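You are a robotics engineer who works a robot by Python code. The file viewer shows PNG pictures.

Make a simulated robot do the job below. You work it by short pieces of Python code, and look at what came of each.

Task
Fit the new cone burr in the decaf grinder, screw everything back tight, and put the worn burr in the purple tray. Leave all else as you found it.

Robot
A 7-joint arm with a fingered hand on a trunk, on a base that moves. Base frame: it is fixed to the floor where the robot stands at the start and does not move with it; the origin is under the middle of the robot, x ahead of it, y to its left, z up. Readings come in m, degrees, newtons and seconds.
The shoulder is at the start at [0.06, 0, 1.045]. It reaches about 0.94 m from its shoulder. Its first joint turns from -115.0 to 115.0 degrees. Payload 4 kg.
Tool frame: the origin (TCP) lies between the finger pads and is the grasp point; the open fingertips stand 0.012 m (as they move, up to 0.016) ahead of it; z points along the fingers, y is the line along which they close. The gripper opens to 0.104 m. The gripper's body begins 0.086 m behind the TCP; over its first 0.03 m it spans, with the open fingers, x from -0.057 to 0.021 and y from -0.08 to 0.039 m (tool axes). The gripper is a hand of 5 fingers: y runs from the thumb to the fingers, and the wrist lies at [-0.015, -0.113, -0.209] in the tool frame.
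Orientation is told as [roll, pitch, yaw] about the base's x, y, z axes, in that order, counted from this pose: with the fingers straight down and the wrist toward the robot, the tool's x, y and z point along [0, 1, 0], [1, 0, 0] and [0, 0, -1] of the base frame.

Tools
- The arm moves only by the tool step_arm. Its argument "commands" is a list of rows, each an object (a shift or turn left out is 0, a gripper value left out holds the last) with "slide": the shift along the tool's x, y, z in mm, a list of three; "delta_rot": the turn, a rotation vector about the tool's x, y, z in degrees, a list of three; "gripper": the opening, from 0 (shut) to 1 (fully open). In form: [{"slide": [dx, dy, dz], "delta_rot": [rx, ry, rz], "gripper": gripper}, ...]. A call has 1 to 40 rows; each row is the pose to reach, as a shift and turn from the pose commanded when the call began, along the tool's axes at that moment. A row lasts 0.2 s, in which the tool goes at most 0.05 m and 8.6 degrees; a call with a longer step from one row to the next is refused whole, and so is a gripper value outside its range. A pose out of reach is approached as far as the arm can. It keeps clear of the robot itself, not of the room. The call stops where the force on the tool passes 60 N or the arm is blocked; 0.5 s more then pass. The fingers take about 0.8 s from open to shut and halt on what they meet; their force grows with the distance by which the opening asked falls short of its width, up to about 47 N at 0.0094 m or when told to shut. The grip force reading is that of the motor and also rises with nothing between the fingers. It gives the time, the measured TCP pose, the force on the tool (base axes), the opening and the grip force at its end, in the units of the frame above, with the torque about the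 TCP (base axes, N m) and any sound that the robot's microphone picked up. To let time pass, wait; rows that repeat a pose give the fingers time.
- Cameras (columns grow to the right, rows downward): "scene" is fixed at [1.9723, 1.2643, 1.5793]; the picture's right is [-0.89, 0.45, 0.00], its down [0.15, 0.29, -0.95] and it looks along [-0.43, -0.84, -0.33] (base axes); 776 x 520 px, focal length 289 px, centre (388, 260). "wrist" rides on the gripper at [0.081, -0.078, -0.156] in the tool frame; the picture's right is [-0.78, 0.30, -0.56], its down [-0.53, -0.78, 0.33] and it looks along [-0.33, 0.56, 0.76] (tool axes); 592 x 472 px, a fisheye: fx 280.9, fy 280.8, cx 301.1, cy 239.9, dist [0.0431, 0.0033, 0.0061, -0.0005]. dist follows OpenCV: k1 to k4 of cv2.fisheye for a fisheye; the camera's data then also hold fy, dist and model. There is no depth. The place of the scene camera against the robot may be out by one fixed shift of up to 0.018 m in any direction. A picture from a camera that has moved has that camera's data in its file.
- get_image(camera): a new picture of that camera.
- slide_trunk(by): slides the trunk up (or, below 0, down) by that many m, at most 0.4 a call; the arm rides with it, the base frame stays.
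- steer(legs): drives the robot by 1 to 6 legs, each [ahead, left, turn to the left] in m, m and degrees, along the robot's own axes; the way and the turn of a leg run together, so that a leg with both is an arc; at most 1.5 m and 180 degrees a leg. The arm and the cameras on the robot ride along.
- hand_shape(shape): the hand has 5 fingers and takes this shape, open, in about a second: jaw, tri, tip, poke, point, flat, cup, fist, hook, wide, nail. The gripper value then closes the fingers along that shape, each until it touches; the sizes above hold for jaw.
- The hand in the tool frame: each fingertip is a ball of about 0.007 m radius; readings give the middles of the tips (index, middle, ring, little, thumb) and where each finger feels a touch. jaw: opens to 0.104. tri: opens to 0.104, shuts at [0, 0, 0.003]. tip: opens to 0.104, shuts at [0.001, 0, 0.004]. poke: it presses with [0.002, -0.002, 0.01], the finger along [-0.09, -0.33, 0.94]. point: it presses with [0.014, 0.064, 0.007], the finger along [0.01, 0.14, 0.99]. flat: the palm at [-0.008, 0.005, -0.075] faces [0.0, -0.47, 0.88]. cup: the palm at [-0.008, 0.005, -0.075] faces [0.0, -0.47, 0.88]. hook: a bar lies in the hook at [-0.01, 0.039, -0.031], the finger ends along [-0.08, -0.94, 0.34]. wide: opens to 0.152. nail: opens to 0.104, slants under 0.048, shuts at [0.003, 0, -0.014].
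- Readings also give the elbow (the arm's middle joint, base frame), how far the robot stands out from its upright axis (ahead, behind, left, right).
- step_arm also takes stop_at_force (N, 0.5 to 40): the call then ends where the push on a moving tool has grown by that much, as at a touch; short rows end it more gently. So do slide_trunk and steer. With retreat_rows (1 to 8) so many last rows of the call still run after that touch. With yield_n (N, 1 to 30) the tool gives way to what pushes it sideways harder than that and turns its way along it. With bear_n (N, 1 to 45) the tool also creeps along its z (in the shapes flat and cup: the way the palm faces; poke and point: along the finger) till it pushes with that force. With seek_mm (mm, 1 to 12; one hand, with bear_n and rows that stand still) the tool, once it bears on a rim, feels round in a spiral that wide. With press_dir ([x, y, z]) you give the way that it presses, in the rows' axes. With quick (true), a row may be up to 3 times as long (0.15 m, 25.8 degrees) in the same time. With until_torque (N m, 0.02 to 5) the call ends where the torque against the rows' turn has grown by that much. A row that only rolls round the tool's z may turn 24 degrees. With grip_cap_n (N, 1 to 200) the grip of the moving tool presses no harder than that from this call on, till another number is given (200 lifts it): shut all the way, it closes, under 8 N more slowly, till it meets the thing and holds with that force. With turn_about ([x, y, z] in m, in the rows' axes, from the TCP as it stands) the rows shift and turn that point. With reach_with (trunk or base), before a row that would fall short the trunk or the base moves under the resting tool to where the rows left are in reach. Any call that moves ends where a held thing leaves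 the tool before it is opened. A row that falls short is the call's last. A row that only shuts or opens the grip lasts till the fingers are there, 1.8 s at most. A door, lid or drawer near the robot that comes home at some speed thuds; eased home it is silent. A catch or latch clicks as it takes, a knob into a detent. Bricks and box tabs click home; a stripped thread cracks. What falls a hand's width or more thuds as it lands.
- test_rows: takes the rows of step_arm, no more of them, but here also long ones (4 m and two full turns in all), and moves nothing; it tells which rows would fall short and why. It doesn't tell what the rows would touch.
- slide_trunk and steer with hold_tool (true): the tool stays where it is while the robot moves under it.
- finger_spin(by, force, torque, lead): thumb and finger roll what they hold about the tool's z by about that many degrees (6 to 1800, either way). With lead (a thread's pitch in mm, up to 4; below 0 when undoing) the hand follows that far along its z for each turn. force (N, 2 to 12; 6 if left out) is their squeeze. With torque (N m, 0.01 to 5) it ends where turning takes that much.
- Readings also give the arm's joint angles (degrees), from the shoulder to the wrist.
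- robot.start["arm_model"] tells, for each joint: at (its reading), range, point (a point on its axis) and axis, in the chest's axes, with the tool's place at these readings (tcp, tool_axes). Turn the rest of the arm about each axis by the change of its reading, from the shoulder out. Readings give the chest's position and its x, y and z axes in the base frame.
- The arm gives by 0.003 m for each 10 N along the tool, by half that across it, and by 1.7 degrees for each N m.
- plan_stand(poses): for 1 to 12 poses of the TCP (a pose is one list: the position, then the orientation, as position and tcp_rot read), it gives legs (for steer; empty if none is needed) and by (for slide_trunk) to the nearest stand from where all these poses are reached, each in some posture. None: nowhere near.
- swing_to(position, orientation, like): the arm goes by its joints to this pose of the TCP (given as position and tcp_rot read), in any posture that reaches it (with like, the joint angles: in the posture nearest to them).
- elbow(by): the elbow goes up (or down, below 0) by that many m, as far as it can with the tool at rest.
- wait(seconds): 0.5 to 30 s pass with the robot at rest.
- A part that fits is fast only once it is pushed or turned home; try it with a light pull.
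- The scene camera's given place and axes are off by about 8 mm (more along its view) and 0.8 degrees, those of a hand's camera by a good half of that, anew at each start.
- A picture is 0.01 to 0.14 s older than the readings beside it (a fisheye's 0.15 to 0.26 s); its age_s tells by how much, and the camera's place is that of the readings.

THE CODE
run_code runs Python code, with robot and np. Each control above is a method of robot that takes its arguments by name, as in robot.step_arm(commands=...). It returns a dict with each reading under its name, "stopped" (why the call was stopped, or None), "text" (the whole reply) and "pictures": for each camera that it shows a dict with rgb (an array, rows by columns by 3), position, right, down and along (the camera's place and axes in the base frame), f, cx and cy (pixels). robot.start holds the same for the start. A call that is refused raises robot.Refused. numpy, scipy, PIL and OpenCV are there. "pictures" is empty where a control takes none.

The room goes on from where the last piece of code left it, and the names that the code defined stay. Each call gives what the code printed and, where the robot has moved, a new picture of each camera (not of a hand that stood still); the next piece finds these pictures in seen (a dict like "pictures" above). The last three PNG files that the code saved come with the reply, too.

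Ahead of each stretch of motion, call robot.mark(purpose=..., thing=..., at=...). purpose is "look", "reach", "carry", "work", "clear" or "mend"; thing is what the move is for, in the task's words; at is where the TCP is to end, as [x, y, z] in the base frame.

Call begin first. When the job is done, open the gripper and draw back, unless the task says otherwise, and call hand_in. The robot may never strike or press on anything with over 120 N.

Request:
begin()

```text
The code runs in /workdir/runs/start0.
clock: 0.0
position: [0.2209, 0.3419, 0.9502]
tcp_rot: [0.0, 0.0, 0.1]
force: [0.1, -0.1, 0.6]
moment: [0.01, -0.02, -0.01]
opening: 0.1037
gripper_force: 0.0
shape: jaw
fingertips: [[0.0057, 0.0578, 0.0028], [-0.011, 0.0593, 0.0038], [-0.0285, 0.059, -0.0003], [-0.0427, 0.0572, -0.019], [-0.0005, -0.059, 0.0022]]
joint angles: [-49.9, 12.6, 35.2, 120.3, 126.1, -59.2, -62.6]
elbow: [0.1074, 0.0549, 1.3867]
trunk travel left (down, up): [-0.625, 0.365]
robot x, y, heading: [0.0013, -0.0027, 0.0]
stands out: [0.296, 0.276, 0.382, 0.276]
chest position: [0.0006, 0.0008, 1.0459]
chest axes: [[1.0, 0.0, -0.0003], [0.0, 1.0, -0.0015], [0.0003, 0.0015, 1.0]]
at 0 s; pictures: scene, wrist
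```

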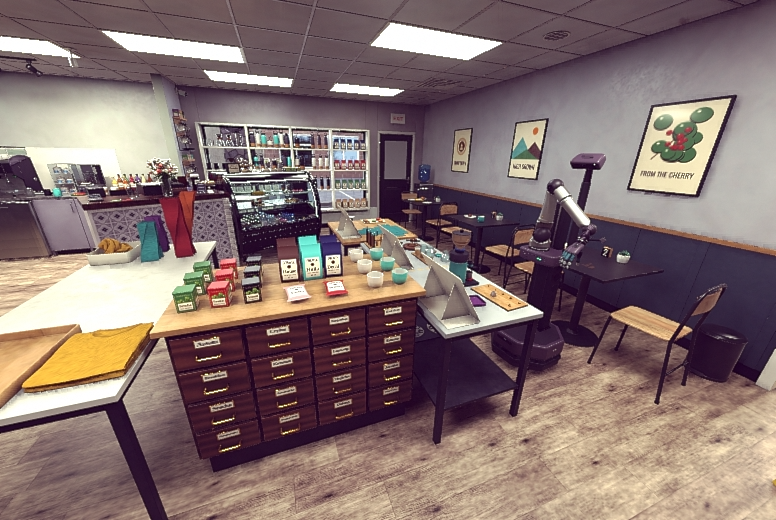

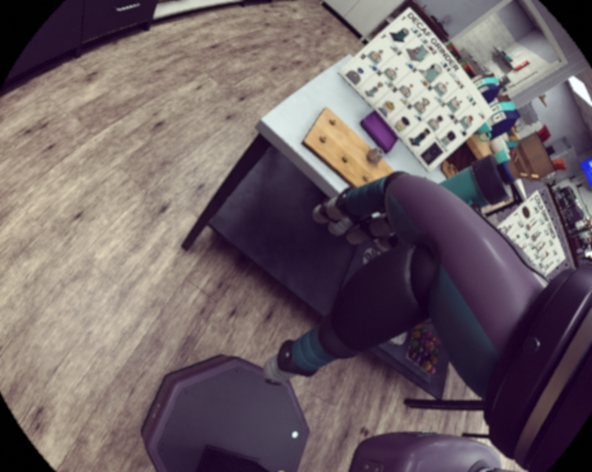

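```python
import numpy as np, cv2
from PIL import Image
print(robot.start.keys())
for k,v in robot.start.items():
    if k not in('pictures','text'): print(k,v)
P=robot.start['pictures']
for c in P:
    print(c,{k:(v if k!='rgb' else v.shape) for k,v in P[c].items()})
def crop(p,box,s,name):
    im=Image.fromarray(p['rgb']).crop(box)
    im=im.resize((int(im.width*s),int(im.height*s)),Image.LANCZOS); im.save(name)
crop(P['scene'],(380,190,600,370),5,'a.png')
crop(P['wrist'],(290,0,592,290),4,'b.png')
```

```text
dict_keys(['stopped', 'text', 'clock', 'position', 'tcp_rot', 'force', 'moment', 'opening', 'gripper_force', 'shape', 'fingertips', 'joint angles', 'elbow', 'trunk travel left (down, up)', 'robot x, y, heading', 'stands out', 'chest position', 'chest axes', 'pictures', 'arm_model'])
stopped None
clock 0.0
position [0.2209, 0.3419, 0.9502]
tcp_rot [0.0, 0.0, 0.1]
force [0.1, -0.1, 0.6]
moment [0.01, -0.02, -0.01]
opening 0.1037
gripper_force 0.0
shape jaw
fingertips [[0.0057, 0.0578, 0.0028], [-0.011, 0.0593, 0.0038], [-0.0285, 0.059, -0.0003], [-0.0427, 0.0572, -0.019], [-0.0005, -0.059, 0.0022]]
joint angles [-49.9, 12.6, 35.2, 120.3, 126.1, -59.2, -62.6]
elbow [0.1074, 0.0549, 1.3867]
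trunk travel left (down, up) [-0.625, 0.365]
robot x, y, heading [0.0013, -0.0027, 0.0]
stands out [0.296, 0.276, 0.382, 0.276]
chest position [0.0006, 0.0008, 1.0459]
chest axes [[1.0, 0.0, -0.0003], [0.0, 1.0, -0.0015], [0.0003, 0.0015, 1.0]]
arm_model {'at': [-49.9, 12.57, 35.19, 120.32, 126.07, -59.22, -62.6], 'range': [[-112.0, 112.0], [-18.0, 155.0], [-147.0, 147.0], [2.0, 152.0], [-164.0, 164.0], [-115.0, 115.0], [-172.0, 172.0]], 'point': [[0.0597, -0.0014, -0.0999], [0.0597, -0.0016, 0.0001], [0.0744, 0.0157, 0.1026], [0.1086, 0.0562, 0.3418], [0.1078, 0.1417, 0.2696], [0.106, 0.3236, 0.116], [0.1482, 0.3237, 0.0602]], 'axis': [[0.0003, 0.0015, -1.0], [-0.7649, 0.6441, 0.0007], [0.1399, 0.165, 0.9763], [-0.9875, 0.0961, 0.1253], [-0.0075, 0.764, -0.6451], [0.7089, 0.4591, 0.5355], [0.6021, 0.0016, -0.7984]], 'slides': [False, False, False, False, False, False, False], 'tcp': [0.2195, 0.339, -0.0931], 'tool_axes': [[0.0, 1.0, 0.002], [1.0, 0.0, 0.0003], [0.0003, 0.002, -1.0]]}
scene {'position': array([1.9723, 1.2643, 1.5793]), 'right': array([-0.892 ,  0.4519,  0.    ]), 'down': array([ 0.1476,  0.2912, -0.9452]), 'along': array([-0.4272, -0.8432, -0.3265]), 'f': 289.3, 'cx': 388.0, 'cy': 260.0, 'age_s': 0.048, 'rgb': (520, 776, 3)}
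wrist {'position': array([0.1434, 0.4236, 1.1054]), 'right': array([ 0.2966, -0.7757,  0.5571]), 'down': array([-0.777 , -0.5351, -0.3314]), 'along': array([ 0.5552, -0.3346, -0.7615]), 'f': 280.9, 'cx': 301.1, 'cy': 239.9, 'fy': 280.8, 'dist': array([ 0.0431,  0.0033,  0.0061, -0.0005]), 'model': 'fisheye', 'age_s': 0.191, 'rgb': (472, 592, 3)}
at 0 s; pictures: a.png, b.png
```

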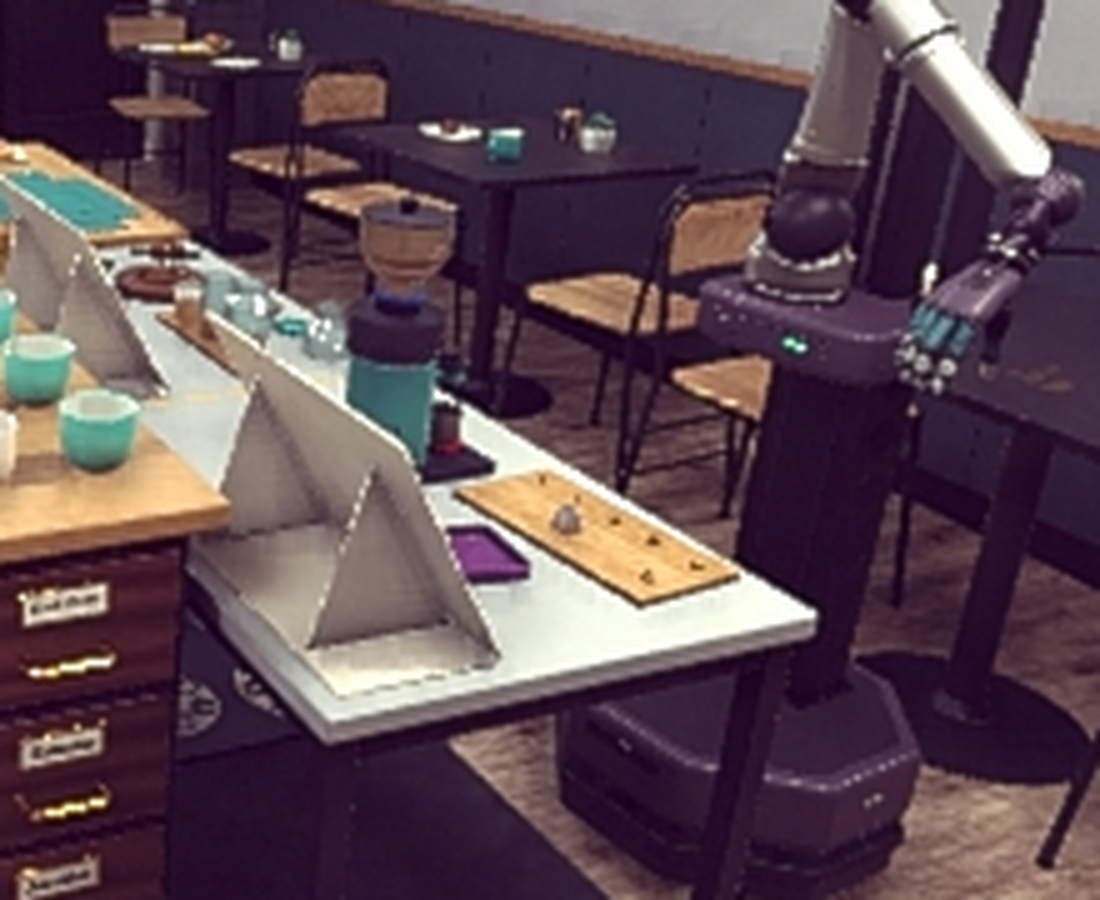

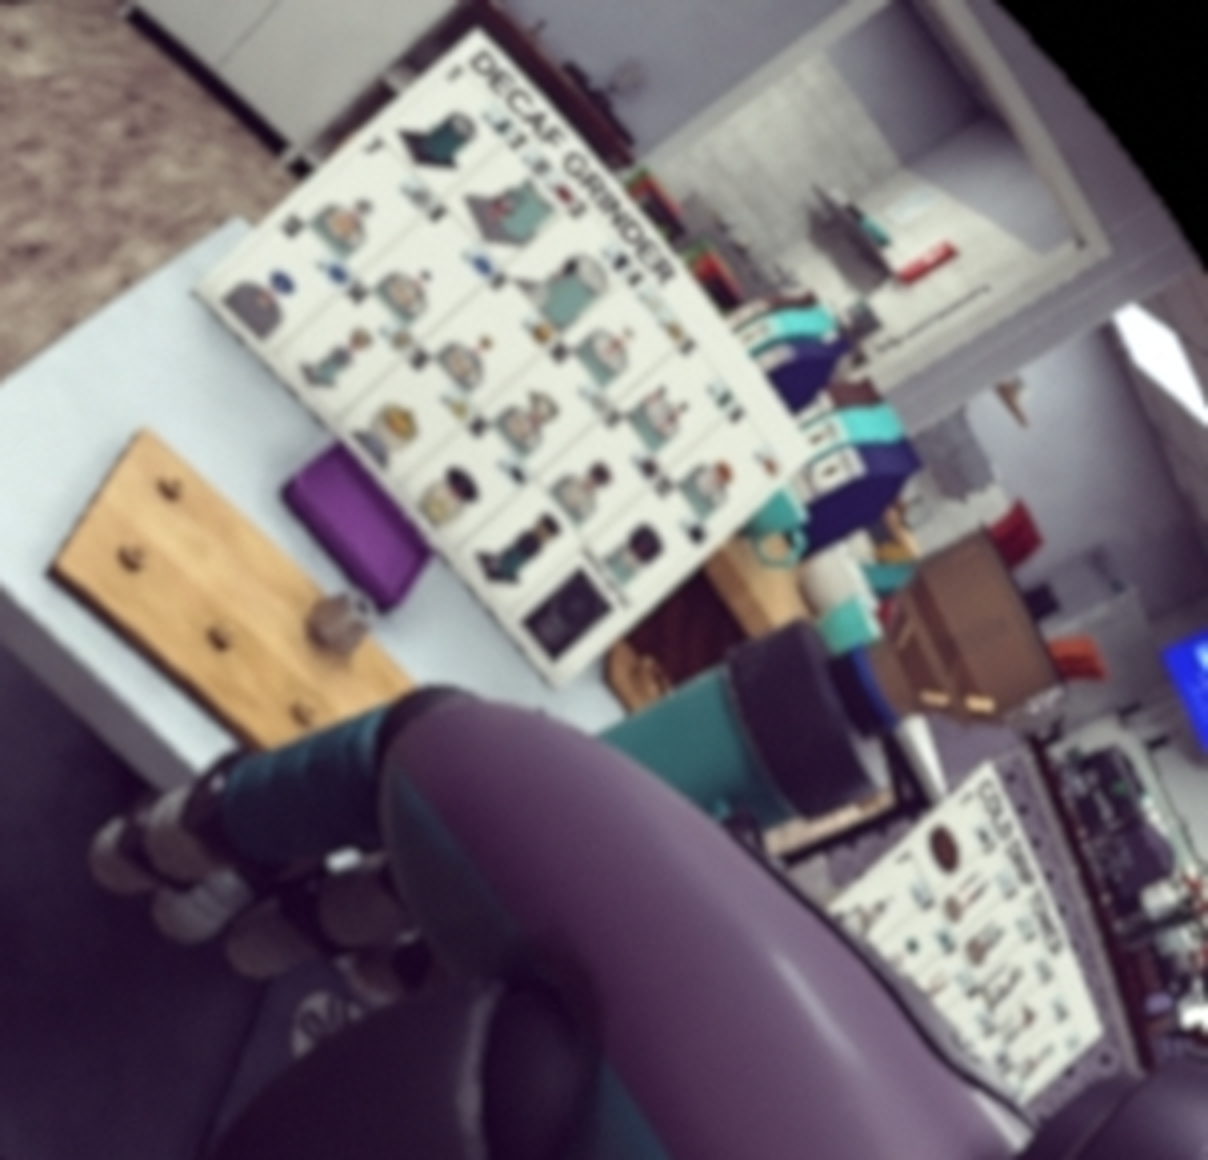

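```python
from scipy.spatial.transform import Rotation as Rot
np.set_printoptions(precision=4,suppress=True)
def ray(p,u,v):
    if p.get('model')=='fisheye':
        K=np.array([[p['f'],0,p['cx']],[0,p['fy'],p['cy']],[0,0,1]])
        xd=(u-p['cx'])/p['f']; yd=(v-p['cy'])/p['fy']; td=np.hypot(xd,yd); k=p['dist']; t=td
        for _ in range(30):
            t=td/(1+k[0]*t**2+k[1]*t**4+k[2]*t**6+k[3]*t**8)
        s=np.sin(t)/max(td,1e-12)
        d=np.array([xd*s,yd*s,np.cos(t)])
    else:
        d=np.array([(u-p['cx'])/p['f'],(v-p['cy'])/p['f'],1.])
    w=d[0]*np.array(p['right'])+d[1]*np.array(p['down'])+d[2]*np.array(p['along'])
    return np.array(p['position']),w/np.linalg.norm(w)
def proj(p,X):
    X=np.asarray(X,float); d=X-np.array(p['position'])
    x=d@np.array(p['right']); y=d@np.array(p['down']); z=d@np.array(p['along'])
    if p.get('model')=='fisheye':
        r=np.hypot(x,y); t=np.arctan2(r,z); k=p['dist']
        td=t*(1+k[0]*t**2+k[1]*t**4+k[2]*t**6+k[3]*t**8); s=td/np.maximum(r,1e-12)
        return np.stack([p['cx']+p['f']*x*s,p['cy']+p['fy']*y*s],-1)
    return np.stack([p['cx']+p['f']*x/z,p['cy']+p['f']*y/z],-1)
def tri(*obs):
    A=np.zeros((3,3));b=np.zeros(3);rs=[]
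    for p,u,v in obs:
        o,d=ray(p,u,v);M=np.eye(3)-np.outer(d,d);A+=M;b+=M@o;rs.append((o,M))
    X=np.linalg.solve(A,b)
    return X,[round(float(np.linalg.norm(M@(X-o))),4) for o,M in rs]
def onz(p,u,v,z):
    o,d=ray(p,u,v); return o+d*(z-o[2])/d[2]
S0=P['scene'];W0=P['wrist']
def s(u,v): return (S0,380+u/5-.5,190+v/5-.5)
def w(u,v): return (W0,290+u/4-.5,v/4-.5)
print('board near-left',tri(s(738,573),w(50,570)))
print('board far-left',tri(s(641,600),w(143,430)))
print('burr',tri(s(567,520),w(338,625)))
print('tray corner',tri(s(528,567),w(283,490)))
print('table corner',tri(s(817,612),(W0,259,122)))
print('table corner2',tri(s(330,725),w(240,218)))
print('card bottom-left',tri(s(497,660),w(195,288)))
print('card top-left',tri(s(410,447),w(478,30)))
print('card top-right',tri(s(205,310),w(812,450)))
print('hopper lid',tri(s(408,210),w(1030,625)))
print('collar',tri(s(395,335),w(800,720)))
```

```text
board near-left (array([0.5872, 0.3259, 0.7867]), [0.0282, 0.0282])
board far-left (array([0.7443, 0.3223, 0.7903]), [0.0252, 0.0252])
burr (array([0.702 , 0.1676, 0.8065]), [0.0272, 0.0272])
tray corner (array([0.811, 0.22 , 0.793]), [0.0289, 0.0289])
table corner (array([0.5629, 0.4129, 0.7782]), [0.0275, 0.0275])
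table corner2 (array([1.1865, 0.3416, 0.7788]), [0.0199, 0.0199])
card bottom-left (array([0.9716, 0.3404, 0.787 ]), [0.024, 0.024])
card top-left (array([1.1144, 0.3278, 1.0485]), [0.016, 0.016])
card top-right (array([ 1.068 , -0.0944,  1.0504]), [0.0209, 0.0209])
hopper lid (array([ 0.7642, -0.1081,  1.1363]), [0.0198, 0.0198])
collar (array([ 0.7697, -0.1   ,  0.9721]), [0.0218, 0.0218])
at 0 s; pictures: none, as the robot has not moved
```

```python
def snap(cam,n=6):
    ps=[robot.get_image(camera=cam) for _ in range(n)]
    ps=[p['pictures'][cam] if 'pictures' in p else p for p in ps]
    q=dict(ps[-1]); q['rgb']=np.clip(np.mean([p['rgb'].astype(float) for p in ps],0)+.5,0,255).astype(np.uint8)
    q['fl']=np.mean([p['rgb'].astype(np.float32) for p in ps],0)
    return q
def view(p,target,fov,size=900,up=(0,0,1),name=None,sharp=0):
    o=np.array(p['position']);a=np.array(target,float)-o;a/=np.linalg.norm(a)
    r=np.cross(a,up);r/=np.linalg.norm(r);d=np.cross(a,r)
    f=size/2/np.tan(np.radians(fov/2))
    uu,vv=np.meshgrid(np.arange(size)-size/2,np.arange(size)-size/2)
    X=o+a+uu[...,None]/f*r+vv[...,None]/f*d
    m=proj(p,X).astype(np.float32)
    src=p.get('fl',p['rgb'].astype(np.float32))
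    if sharp: src=src+sharp*(src-cv2.GaussianBlur(src,(0,0),1.3))
    im=np.clip(cv2.remap(src,m[...,0],m[...,1],cv2.INTER_CUBIC),0,255).astype(np.uint8)
    if name: Image.fromarray(im).save(name)
    return dict(rgb=im,position=o,right=r,down=d,along=a,f=f,cx=size/2,cy=size/2)
W0=snap('wrist',10);S0=snap('scene',10)
V=view(W0,(1.02,0.12,0.92),36,1100,name='a.png',sharp=1.5)
V2=view(S0,(0.74,0.0,0.92),18,1000,name='b.png',sharp=0)
V3=view(W0,(0.75,0.1,0.85),60,1000,name='c.png',sharp=1)
```

```text
at 0 s; pictures: a.png, b.png, c.png
```

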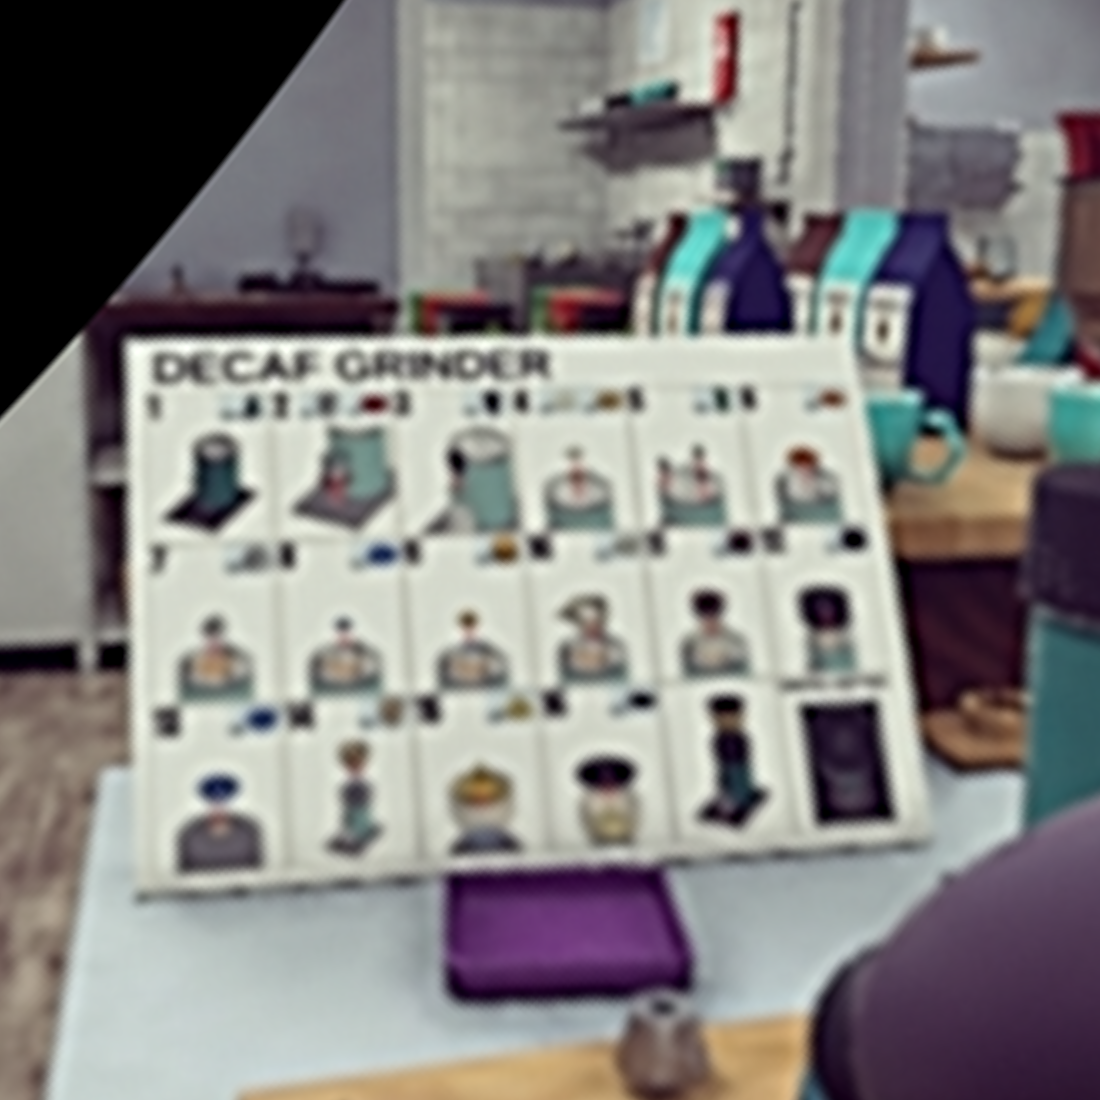

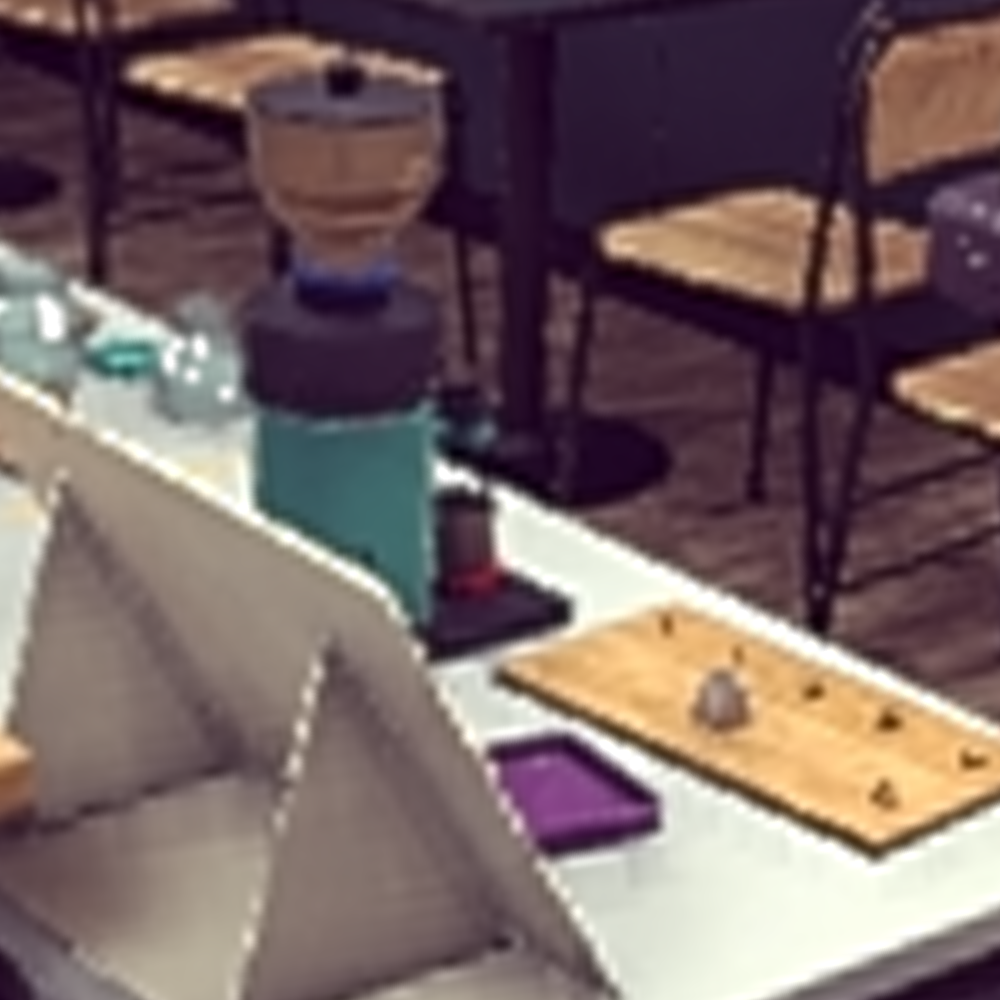

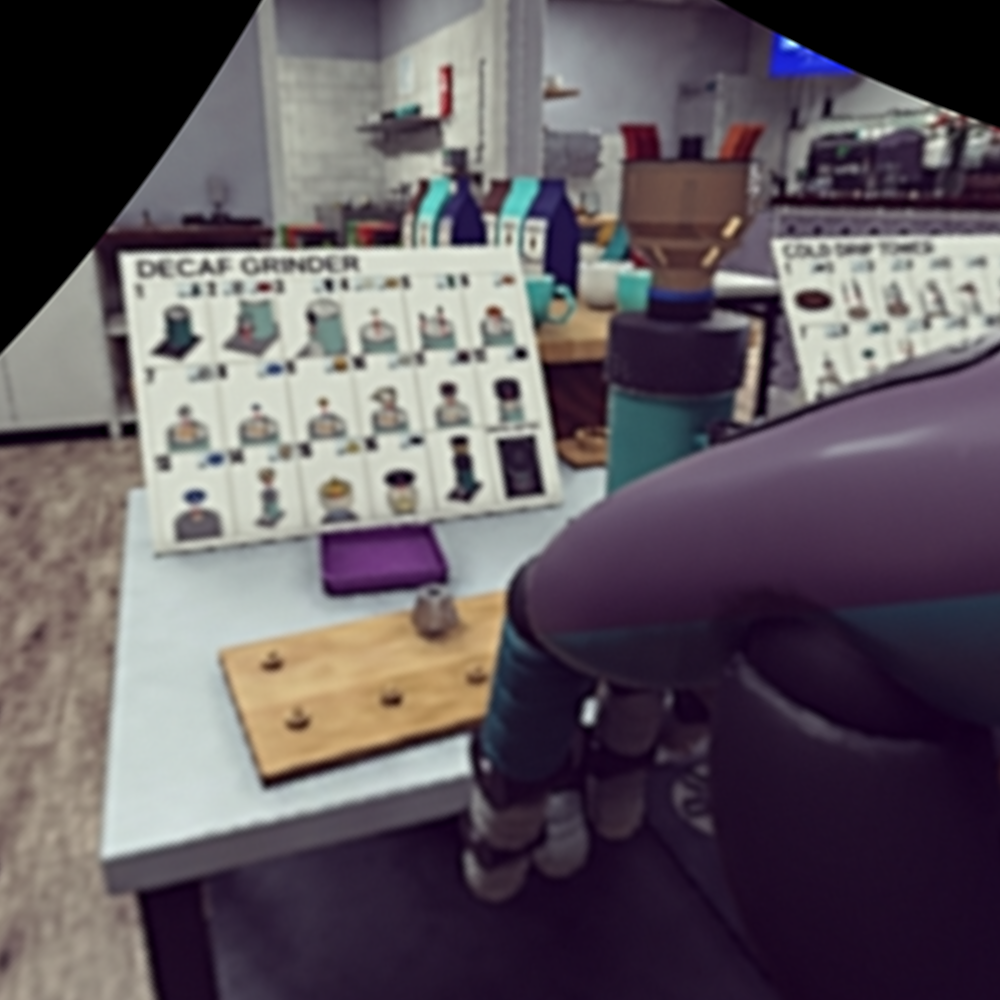

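```python
from scipy.optimize import least_squares
from scipy.spatial.transform import Slerp
R0=np.array([[0,1,0],[1,0,0],[0,0,-1.]]).T
def RM(rpy): return Rot.from_euler('xyz',rpy,degrees=True).as_matrix()@R0
def RPY(R): return Rot.from_matrix(R@R0.T).as_euler('xyz',degrees=True)
AM=robot.start['arm_model']
last=robot.start
def fk(q,cp=None,ca=None):
    cp=np.array(last['chest position']) if cp is None else np.array(cp)
    ca=np.array(last['chest axes']).T if ca is None else ca
    R=np.eye(3);t=np.zeros(3);pts=[]
    for i in range(7):
        p=np.array(AM['point'][i]);a=np.array(AM['axis'][i]);a=a/np.linalg.norm(a)
        pts.append(R@p+t)
        Ri=Rot.from_rotvec(a*np.radians(q[i]-AM['at'][i])).as_matrix()
        t=t+R@(p-Ri@p);R=R@Ri
    tcp=R@np.array(AM['tcp'])+t;Rt=R@np.array(AM['tool_axes']).T
    return cp+ca@tcp,ca@Rt,[cp+ca@p for p in pts]
LO=np.array([r[0] for r in AM['range']]);HI=np.array([r[1] for r in AM['range']])
def ik(pos,R,q0,cp=None,ca=None,wq=0.0002):
    q0=np.clip(np.array(q0,float),LO+.1,HI-.1)
    def res(q):
        p,Rt,_=fk(q,cp,ca)
        return np.r_[(p-pos)*10,Rot.from_matrix(Rt@R.T).as_rotvec()*2,(q-q0)*wq]
    r=least_squares(res,q0,bounds=(LO,HI))
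    return r.x,np.linalg.norm(r.fun[:6])
print(fk(last['joint angles']))
Rs=RM(last['tcp_rot']);ps=np.array(last['position'])
CAMP=Rs.T@(W0['position']-ps);CAMR=Rs.T@np.array([W0['right'],W0['down'],W0['along']]).T
print(CAMP,CAMR)
def camat(pos,R):
    c=dict(W0);c['position']=np.array(pos)+R@CAMP;M=R@CAMR;c['right'],c['down'],c['along']=M.T;return c
card=np.array([[0.9716,0.3404,0.787],[1.1144,0.3278,1.0485],[1.068,-0.0944,1.0504],[0.925,-0.082,0.787]])
for pos,rpy in [((0.83,0.14,0.97),(-20,-35,0)),((0.85,0.14,0.97),(-10,-40,10)),((0.85,0.16,0.97),(0,-40,20)),((0.85,0.10,0.97),(0,-45,0)),((0.85,0.10,0.95),(0,-45,-20)),((0.85,0.10,0.95),(20,-45,-20))]:
    c=camat(pos,RM(rpy));print(pos,rpy,c['position'],proj(c,card).round().tolist(),proj(c,[[0.7,0.167,0.8],[0.76,-0.1,1.0]]).round().tolist())
print(robot.plan_stand(poses=[[0.76,-0.1,1.25,0,0,0],[0.85,0.17,0.8,0,0,0],[0.62,0.28,0.8,0,0,0],[0.76,-0.1,0.95,0,0,60],[0.76,-0.1,0.95,0,0,-60]]))
```

```text
(array([0.2199, 0.3398, 0.9521]), array([[ 0.    ,  1.    , -0.0009],
       [ 1.    , -0.    ,  0.0007],
       [ 0.0007, -0.0009, -1.    ]]), [array([ 0.0603, -0.0007,  0.946 ]), array([ 0.0603, -0.0008,  1.046 ]), array([0.0751, 0.0167, 1.1484]), array([0.1094, 0.0576, 1.3875]), array([0.1086, 0.143 , 1.3152]), array([0.1066, 0.3247, 1.1613]), array([0.1488, 0.3247, 1.1055])])
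[ 0.0818 -0.0774 -0.1552] [[-0.7762 -0.5337 -0.3356]
 [ 0.2952 -0.7779  0.5546]
 [-0.5571  0.3314  0.7615]]
(0.83, 0.14, 0.97) (-20, -35, 0) [0.699  0.27   1.0222] [[34.0, 178.0], [227.0, 22.0], [379.0, 240.0], [270.0, 375.0]] [[105.0, 529.0], [445.0, 415.0]]
(0.85, 0.14, 0.97) (-10, -40, 10) [0.6852 0.2201 1.0265] [[70.0, 230.0], [233.0, 82.0], [419.0, 275.0], [312.0, 429.0]] [[79.0, 563.0], [512.0, 457.0]]
(0.85, 0.16, 0.97) (0, -40, 20) [0.6726 0.1825 1.0392] [[132.0, 267.0], [273.0, 129.0], [478.0, 301.0], [363.0, 469.0]] [[83.0, 547.0], [582.0, 501.0]]
(0.85, 0.1, 0.97) (0, -45, 0) [0.6856 0.1818 1.025 ] [[35.0, 250.0], [178.0, 80.0], [398.0, 244.0], [313.0, 420.0]] [[58.0, 584.0], [525.0, 413.0]]
(0.85, 0.1, 0.95) (0, -45, -20) [0.7235 0.2331 1.005 ] [[-34.0, 251.0], [123.0, 19.0], [357.0, 197.0], [294.0, 375.0]] [[165.0, 629.0], [495.0, 352.0]]
(0.85, 0.1, 0.95) (20, -45, -20) [0.6912 0.1831 1.0182] [[36.0, 301.0], [132.0, 93.0], [391.0, 198.0], [353.0, 390.0]] [[159.0, 622.0], [557.0, 331.0]]
{'stopped': None, 'text': 'legs: [[0.15, 0.0, 0.0]]\nby: 0.1', 'legs': [[0.15, 0.0, 0.0]], 'by': 0.1, 'pictures': {}}
at 0 s; pictures: scene, wrist
```

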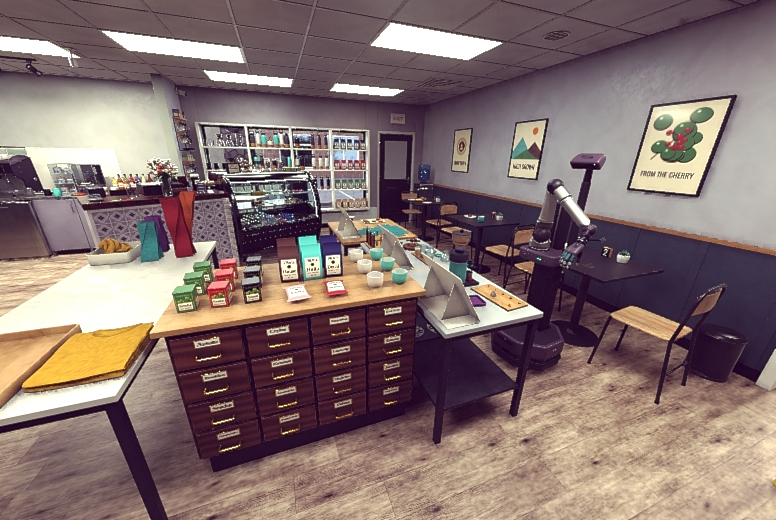

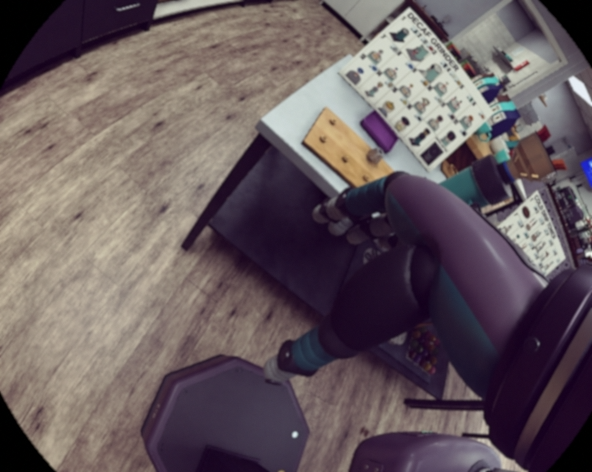

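```python
for z in (0.75,0.78): print([onz(W0,u,v,z) for u,v in [(259,122),(335,196),(302,143),(325,107),(374,157)]])
print('leg foot',onz(W0,185,248,0), 'far foot',onz(W0,441,400,0.0))
mask=np.zeros((472,592),np.uint8)
cv2.fillPoly(mask,[np.array([(308,205),(345,183),(400,167),(440,178),(545,280),(592,255),(592,472),(350,472),(355,430),(480,430),(420,330),(310,380),(260,385),(265,350),(325,310),(350,250),(310,228)])],1)
yy,xx=np.mgrid[:472,:592];mask[np.hypot(xx-301,yy-240)>325]=1
mask[:4]=1;mask[-4:]=1;mask[:,:4]=1;mask[:,-4:]=1
free=cv2.distanceTransform(1-mask,cv2.DIST_L2,5)
def freeness(c,X):
    m=proj(c,X);u=m[:,0];v=m[:,1]
    ok=(u>=0)&(u<592)&(v>=0)&(v<472)
    return np.where(ok,free[np.clip(v,0,471).astype(int),np.clip(u,0,591).astype(int)],0)
g=np.array([card[0]+(card[1]-card[0])*a+(card[3]-card[0])*b for a in np.linspace(0.02,0.88,5) for b in np.linspace(0.02,0.98,7)])
cc=g.mean(0);n=np.cross(card[1]-card[0],card[3]-card[0]);n/=np.linalg.norm(n);n*=-np.sign(n[0]);print(cc,n)
best=[]
for d in (0.22,0.25,0.28,0.31):
  for dy in (0,0.04):
   for r in range(-30,31,10):
    for pt in range(-50,1,5):
     for yw in range(-50,31,10):
        R=RM((r,pt,yw));cp=cc+n*d+[0,dy,0];pos=cp-R@CAMP
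        f=freeness(camat(pos,R),g).min()
        if f>3: best.append((d,abs(r)+abs(pt)+abs(yw),dy,r,pt,yw,round(float(f)),pos.round(3).tolist()))
best.sort()
for d in (0.22,0.25,0.28,0.31):
    for b in [b for b in best if b[0]==d][:5]: print(b)
```

```text
[array([0.5757, 0.4374, 0.75  ]), array([0.5394, 0.2325, 0.75  ]), array([0.6056, 0.3427, 0.75  ]), array([0.7832, 0.3359, 0.75  ]), array([0.7567, 0.1576, 0.75  ])]
[array([0.5392, 0.4363, 0.78  ]), array([0.5059, 0.2487, 0.78  ]), array([0.5666, 0.3496, 0.78  ]), array([0.7292, 0.3433, 0.78  ]), array([0.7049, 0.18  , 0.78  ])]
leg foot [0.5823 0.409  0.    ] far foot [ 0.4813 -1.5433  0.    ]
[1.0126 0.1235 0.9047] [-0.8716  0.0962  0.4806]
at 0 s; pictures: none, as the robot has not moved
```

```python
best=[]
for d in (0.25,0.28,0.31,0.34,0.38):
  for dy in (0,0.04):
   for r in range(-50,51,10):
    for pt in range(-60,1,5):
     for yw in range(-60,41,10):
        R=RM((r,pt,yw));cp=cc+n*d+[0,dy,0];pos=cp-R@CAMP
        f=freeness(camat(pos,R),g)
        best.append((d,int((f<3).sum()),abs(r)+abs(pt)+abs(yw),dy,r,pt,yw,round(float(f.min())),pos.round(3).tolist()))
best.sort()
for d in (0.25,0.28,0.31,0.34,0.38):
    for b in [b for b in best if b[0]==d][:5]: print(b)
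```

```text
(0.25, 2, 105, 0.04, -50, -15, 40, 0, [0.969, 0.11, 1.009])
(0.25, 3, 110, 0, -50, -20, 40, 0, [0.97, 0.071, 1.016])
(0.25, 4, 85, 0.04, -40, -15, 30, 0, [0.955, 0.093, 0.981])
(0.25, 4, 90, 0, -40, -10, 40, 0, [0.966, 0.079, 0.973])
(0.25, 4, 90, 0.04, -40, -20, 30, 0, [0.958, 0.095, 0.989])
(0.28, 1, 100, 0.04, -50, -10, 40, 0, [0.942, 0.112, 1.016])
(0.28, 1, 105, 0.04, -50, -15, 40, 0, [0.943, 0.113, 1.023])
(0.28, 1, 110, 0.04, -50, -20, 40, 0, [0.944, 0.114, 1.031])
(0.28, 2, 100, 0.04, -50, -20, 30, 0, [0.928, 0.085, 1.031])
(0.28, 2, 105, 0, -50, -15, 40, 0, [0.943, 0.073, 1.023])
(0.31, 1, 85, 0.04, -40, -25, 20, 0, [0.89, 0.074, 1.026])
(0.31, 1, 90, 0.04, -50, -10, 30, 0, [0.9, 0.086, 1.031])
(0.31, 1, 95, 0.04, -50, -15, 30, 0, [0.901, 0.087, 1.038])
(0.31, 1, 105, 0, -50, -15, 40, 0, [0.917, 0.076, 1.038])
(0.31, 1, 110, 0, -50, -20, 40, 0, [0.918, 0.077, 1.045])
(0.34, 0, 80, 0.04, -40, -20, 20, 5, [0.861, 0.076, 1.032])
(0.34, 0, 90, 0.04, -50, -10, 30, 7, [0.873, 0.089, 1.045])
(0.34, 0, 95, 0.04, -50, -15, 30, 9, [0.875, 0.09, 1.052])
(0.34, 0, 100, 0.04, -50, -20, 30, 4, [0.876, 0.09, 1.06])
(0.34, 1, 55, 0.04, -20, -35, 0, 0, [0.847, 0.066, 1.016])
(0.38, 0, 65, 0, -20, -35, 10, 5, [0.833, 0.055, 1.035])
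(0.38, 0, 70, 0.04, -30, -30, 10, 6, [0.819, 0.074, 1.045])
(0.38, 0, 70, 0.04, 10, -30, -30, 5, [0.785, 0.078, 0.981])
(0.38, 0, 75, 0, -30, -25, 20, 5, [0.835, 0.058, 1.035])
(0.38, 0, 75, 0.04, -40, -15, 20, 6, [0.823, 0.079, 1.043])
at 0 s; pictures: none, as the robot has not moved
```

```python
LOG=[]
def upd(r,show=True):
    global last
    last=r; LOG.append({k:v for k,v in r.items() if k!='pictures'})
    if show:
        keys=['clock','position','tcp_rot','force','moment','opening','gripper_force','joint angles']
        print('stopped:',r.get('stopped'),'|',' '.join(f"{k}={r.get(k)}" for k in keys))
        known=set(robot.start.keys())
        ex={k:v for k,v in r.items() if k not in known}
        if ex: print('  extra:',ex)
    return r
def cur(): return np.array(last['position']),RM(last['tcp_rot'])
robot.mark(purpose='reach',thing='decaf grinder',at=[0.35,0.34,1.05])
r=upd(robot.steer(legs=[[0.13,0,0]]))
r=upd(robot.slide_trunk(by=0.10))
print(r['text'])
W1=snap('wrist',6)
```

```text
stopped: None | clock=1.7 position=[0.352, 0.3432, 0.951] tcp_rot=[0.0, 0.1, 0.1] force=[0.6, 0.3, 0.4] moment=[-0.01, 0.0, 0.0] opening=0.1036 gripper_force=0.0 joint angles=[-49.9, 12.7, 35.2, 120.2, 126.1, -59.3, -62.7]
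stopped: None | clock=3.6 position=[0.3509, 0.3423, 1.0497] tcp_rot=[0.0, 0.0, 0.2] force=[-0.3, -0.8, -0.8] moment=[-0.01, 0.01, -0.02] opening=0.1036 gripper_force=0.0 joint angles=[-49.9, 12.6, 35.2, 120.2, 126.1, -59.3, -62.7]
clock: 3.6
position: [0.3509, 0.3423, 1.0497]
tcp_rot: [0.0, 0.0, 0.2]
force: [-0.3, -0.8, -0.8]
moment: [-0.01, 0.01, -0.02]
opening: 0.1036
gripper_force: 0.0
shape: jaw
fingertips: [[0.0057, 0.0578, 0.0028], [-0.011, 0.0593, 0.0038], [-0.0285, 0.059, -0.0003], [-0.0427, 0.0572, -0.019], [-0.0005, -0.059, 0.0022]]
joint angles: [-49.9, 12.6, 35.2, 120.2, 126.1, -59.3, -62.7]
elbow: [0.243, 0.0587, 1.4875]
trunk travel left (down, up): [-0.725, 0.265]
robot x, y, heading: [0.131, 0.0033, -0.1]
stands out: [0.296, 0.276, 0.383, 0.276]
chest position: [0.1338, 0.0009, 1.1448]
chest axes: [[1.0, 0.0008, -0.0003], [-0.0008, 1.0, -0.0015], [0.0003, 0.0015, 1.0]]
at 4 s; pictures: scene, wrist
```

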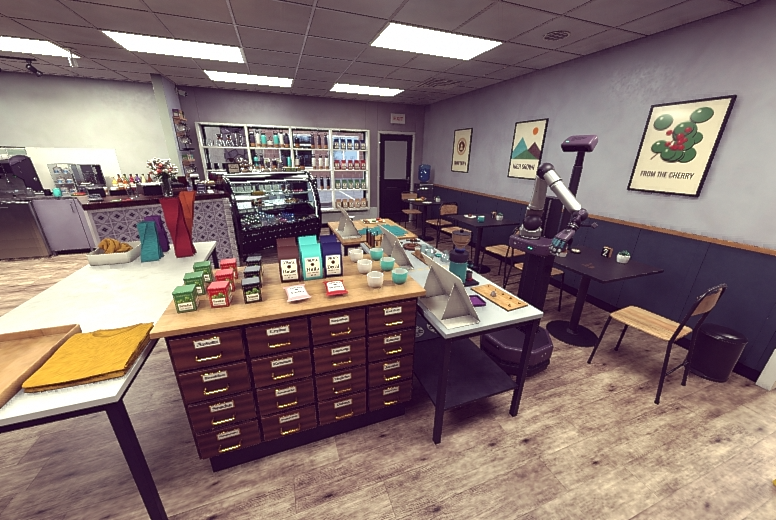

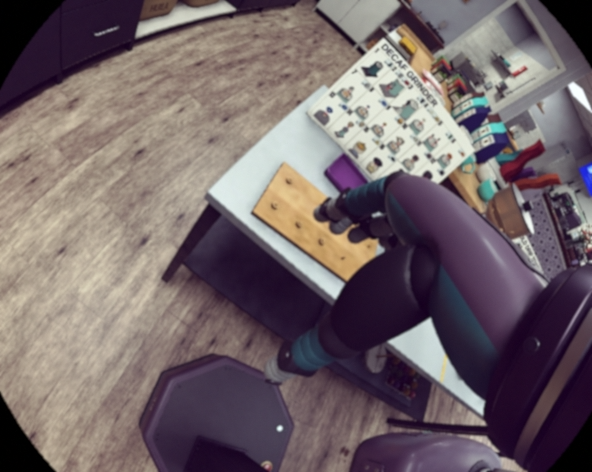

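```python
for nm,a,b in [('tab',(258.5,122),(207.5,194)),('bNL',(302,142.5),(252,212)),('bFL',(325.3,107),(283,162.5)),('cBL',(338.3,71.5),(308,113)),('cTL',(409,7),(385,35.5)),('cTR',(492.5,112),(473,151.5))]:
    print(nm,tri((W0,*a),(W1,*b)))
CMD=[None,None]
def rows_from(poses,grips=None,base=None):
    p0,Rc=base if base is not None else cur()
    rows=[]
    for i,(p,R) in enumerate(poses):
        row={'slide':(Rc.T@(np.array(p)-p0)*1000).round(3).tolist(),'delta_rot':np.degrees(Rot.from_matrix(Rc.T@R).as_rotvec()).round(3).tolist()}
        if grips is not None and grips[i] is not None: row['gripper']=float(np.clip(grips[i],0,1))
        rows.append(row)
    return rows
def path(wps,v=0.04,w=7.0,base=None,blend=0.03,ease=True):
    p0,Rc=base if base is not None else cur()
    Ps=[p0]+[np.array(x[0],float) for x in wps]
    Rs=[Rc]+[(RM(x[1]) if np.shape(x[1])==(3,) else np.array(x[1])) for x in wps]
    L=[max(np.linalg.norm(Ps[i+1]-Ps[i])/v,np.degrees(Rot.from_matrix(Rs[i].T@Rs[i+1]).magnitude())/w,1e-6) for i in range(len(wps))]
    T=np.r_[0,np.cumsum(L)];sl=Slerp(T,Rot.from_matrix(Rs));Ps=np.array(Ps)
    def at(t):
        t=np.clip(t,0,T[-1]);h=min(blend/v,t,T[-1]-t)
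        ts=np.clip(np.linspace(t-h,t+h,9),0,T[-1])
        return np.mean([[np.interp(x,T,Ps[:,k]) for k in range(3)] for x in ts],0),sl(ts).mean().as_matrix()
    if ease:
        N=max(int(np.ceil(T[-1]+1.6)),2)
        sp=np.minimum(np.minimum((np.arange(N)+1)/2.0,(N-np.arange(N))/3.0),1.0)
        while sp.sum()<T[-1]:
            N+=1;sp=np.minimum(np.minimum((np.arange(N)+1)/2.0,(N-np.arange(N))/3.0),1.0)
    else:
        N=max(int(np.ceil(T[-1])),1);sp=np.ones(N)
    ts=np.cumsum(sp)/sp.sum()*T[-1]
    return [at(t) for t in ts]
def go(wps,v=0.04,w=7.0,grip=None,test=False,base=None,blend=0.03,ease=True,show=True,**kw):
    poses=path(wps,v,w,base,blend,ease)
    N=len(poses)
    if grip is None: gr=None
    elif np.isscalar(grip): gr=[grip]*N
    else: gr=[grip[0] if i<grip[2]*N else grip[1] for i in range(N)]
    rows=rows_from(poses,gr,base)
    if test:
        print(N,robot.test_rows(commands=rows)['text']);return poses
    r=upd(robot.step_arm(commands=rows,**kw),show)
    return r
ps_=go([((0.60,0.25,1.06),(-15,-12,7)),((0.88,0.09,1.02),(-35,-25,15))],test=True)
q=last['joint angles']
for p,R in ps_[::3]+ps_[-1:]:
    q,e=ik(p,R,q);print(p,q.round(),round(e,4),fk(q)[2][3],fk(q)[2][5])
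```

```text
tab (array([0.5658, 0.4371, 0.7574]), [0.0008, 0.0008])
bNL (array([0.5793, 0.3481, 0.7712]), [0.0001, 0.0001])
bFL (array([0.7287, 0.3433, 0.7808]), [0.0004, 0.0004])
cBL (array([0.9561, 0.3555, 0.7764]), [0.0034, 0.0034])
cTL (array([1.1657, 0.3305, 1.0309]), [0.0004, 0.0004])
cTR (array([ 0.9893, -0.045 ,  1.0377]), [0.0013, 0.0013])
17 every row is in reach
fingertips at the last pose, as now bent (base frame): [[0.932, 0.105, 1.04], [0.933, 0.09, 1.049], [0.931, 0.077, 1.061], [0.919, 0.073, 1.082], [0.829, 0.073, 0.995]]
[0.3688 0.3357 1.0504] [-49.  13.  34. 120. 124. -59. -64.] 0.0 [0.2448 0.0579 1.4861] [0.2521 0.3233 1.258 ]
[0.4759 0.296  1.0549] [-40.  14.  27. 120. 114. -53. -75.] 0.0 [0.2576 0.0533 1.4847] [0.3399 0.3002 1.2507]
[0.5829 0.256  1.059 ] [-33.  19.  19. 115. 102. -47. -82.] 0.0 [0.2869 0.0597 1.4767] [0.4283 0.2747 1.2395]
[0.6829 0.2026 1.0482] [-27.  26.  12. 110.  86. -42. -81.] 0.0 [0.331  0.069  1.4591] [0.511  0.2362 1.2099]
[0.7815 0.1463 1.0341] [-21.  36.   6. 101.  69. -39. -77.] 0.0001 [0.3857 0.0728 1.428 ] [0.5941 0.1932 1.1738]
[0.8691 0.0963 1.0216] [-16.  46.   3.  89.  57. -37. -74.] 0.0 [0.4368 0.0685 1.3867] [0.6698 0.1529 1.1395]
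[0.88 0.09 1.02] [-15.  48.   3.  87.  56. -37. -74.] 0.0 [0.4431 0.0675 1.3805] [0.6794 0.1478 1.1351]
at 4 s; pictures: scene, wrist
```

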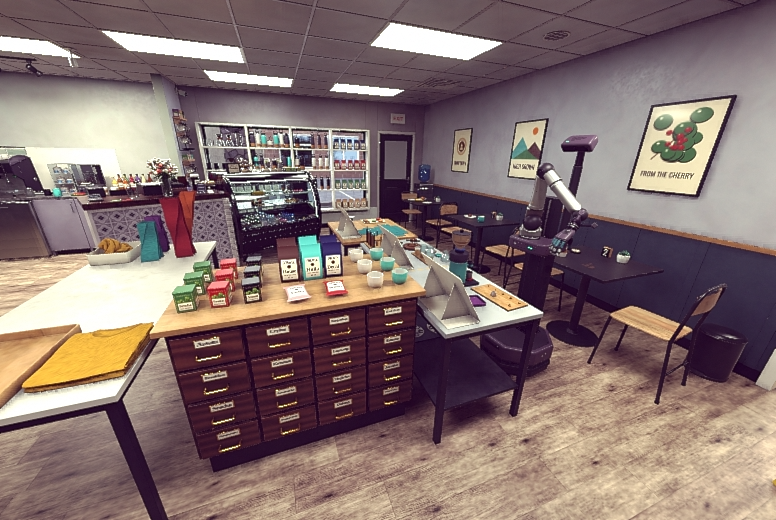

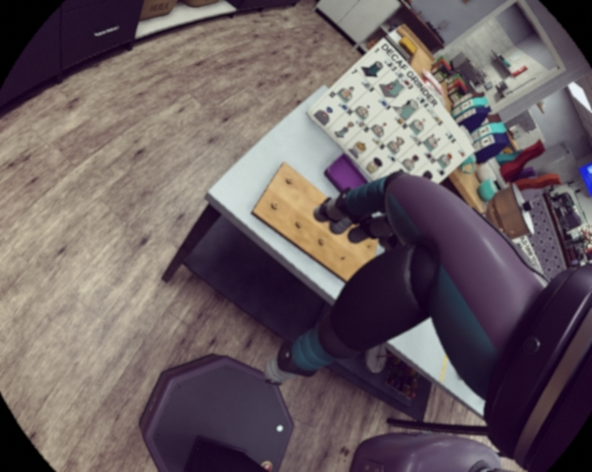

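```python
robot.mark(purpose='look',thing='decaf grinder instruction card',at=[0.88,0.10,1.02])
r=go([((0.60,0.25,1.06),(-15,-12,7)),((0.88,0.10,1.02),(-35,-25,15))])
W2=snap('wrist',12)
V=view(W2,cc,85,1400,name='a.png',sharp=1.0)
```

```text
stopped: None | clock=7.5 position=[0.8808, 0.0978, 1.021] tcp_rot=[-35.2, -24.8, 15.0] force=[0.6, 0.6, 0.1] moment=[0.02, 0.0, 0.03] opening=0.1036 gripper_force=0.0 joint angles=[-17.0, 47.5, 0.8, 86.5, 57.7, -36.3, -74.3]
  extra: {"joints allow a turn about the tool's z of": [120.0, -140.0]}
at 7 s; pictures: scene, wrist, a.png
```

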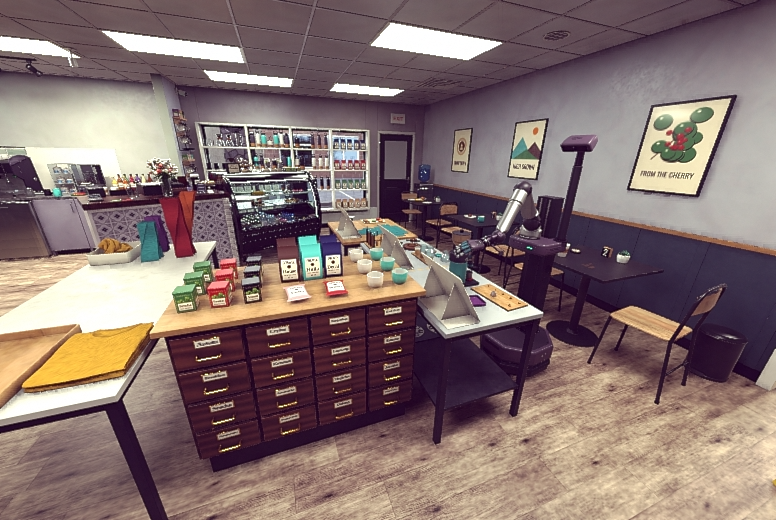

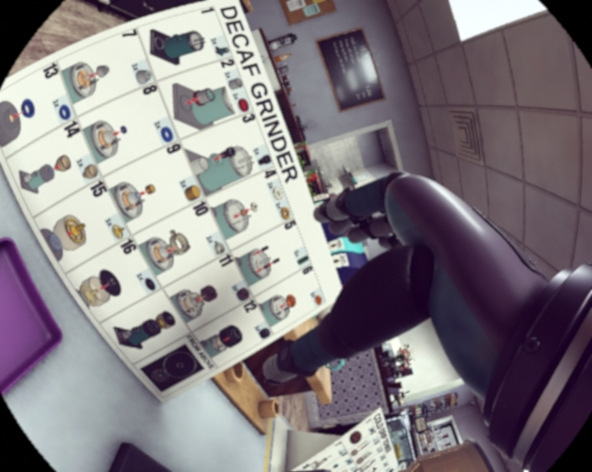

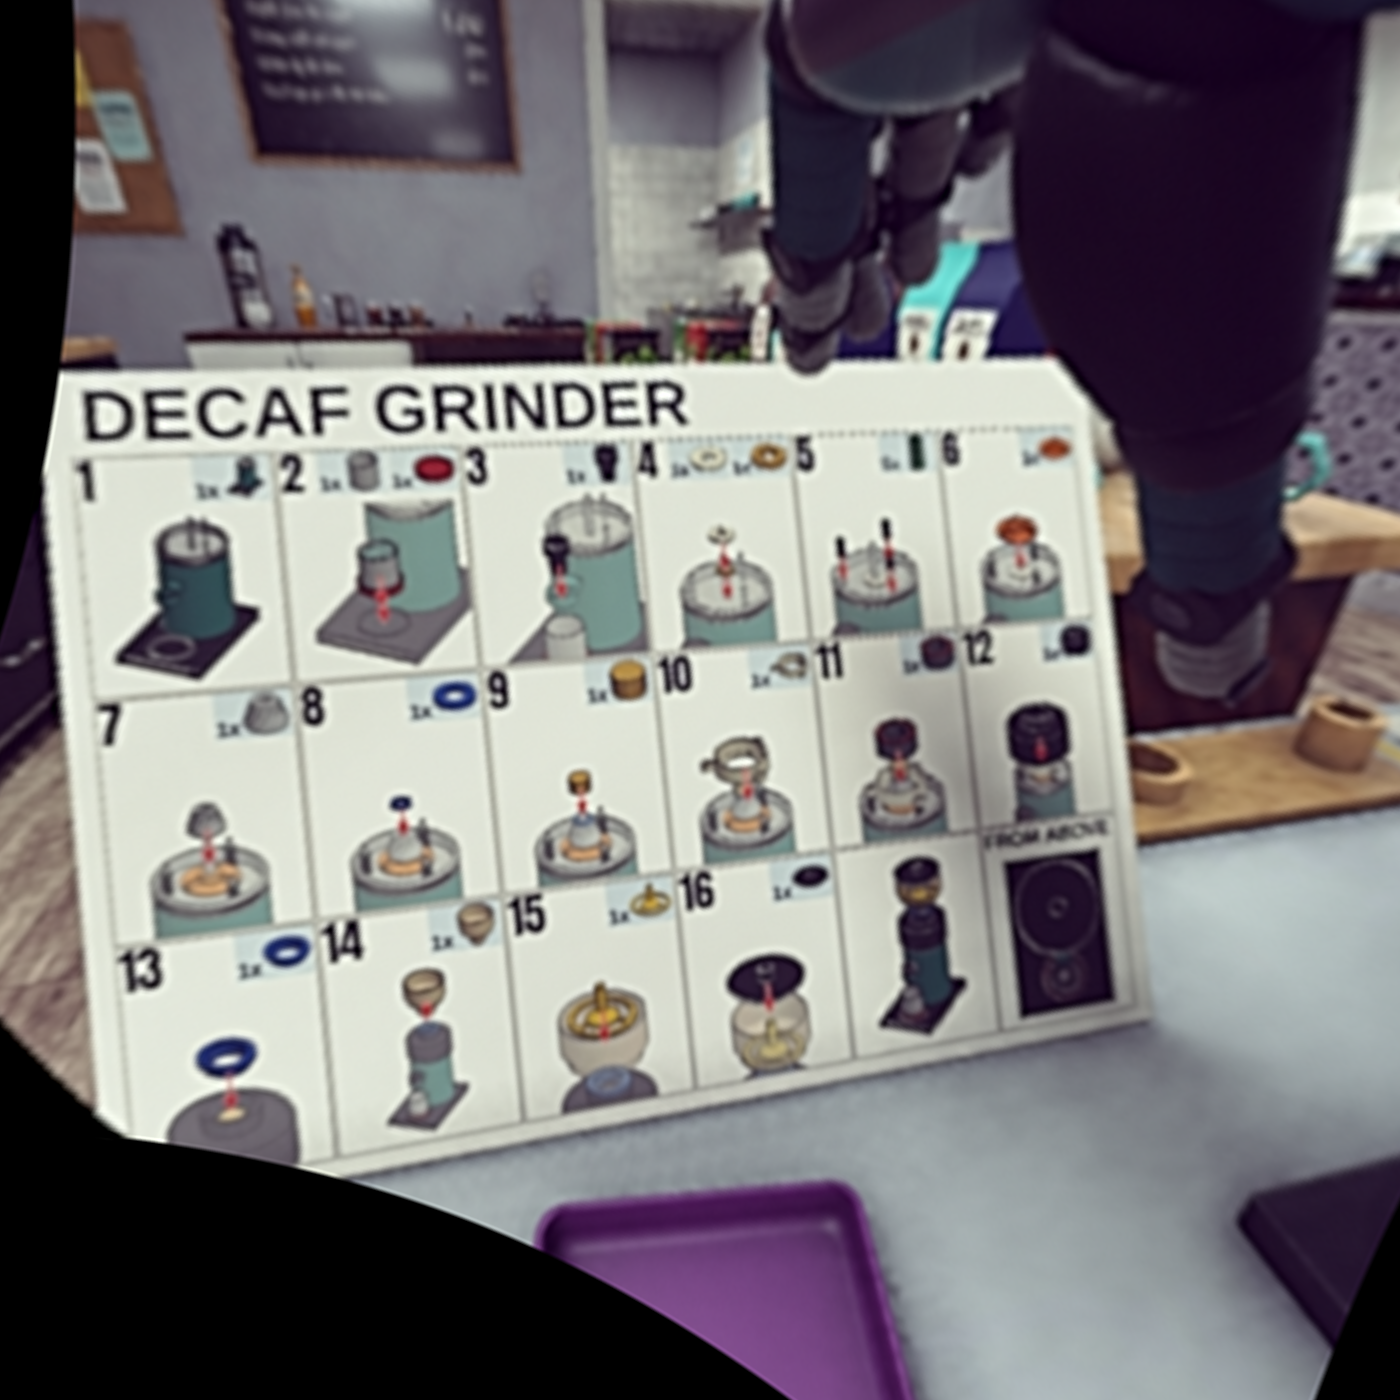

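```python
def vt(V,u,v):
    o,d=ray(V,u,v);return o+d*0.3
view(W2,vt(V,400,800),36,1300,name='a.png',sharp=1.5)
view(W2,vt(V,880,650),36,1300,name='b.png',sharp=1.5)
_=view(W2,vt(V,620,980),48,1300,name='c.png',sharp=1.5)
```

```text
at 7 s; pictures: a.png, b.png, c.png
```

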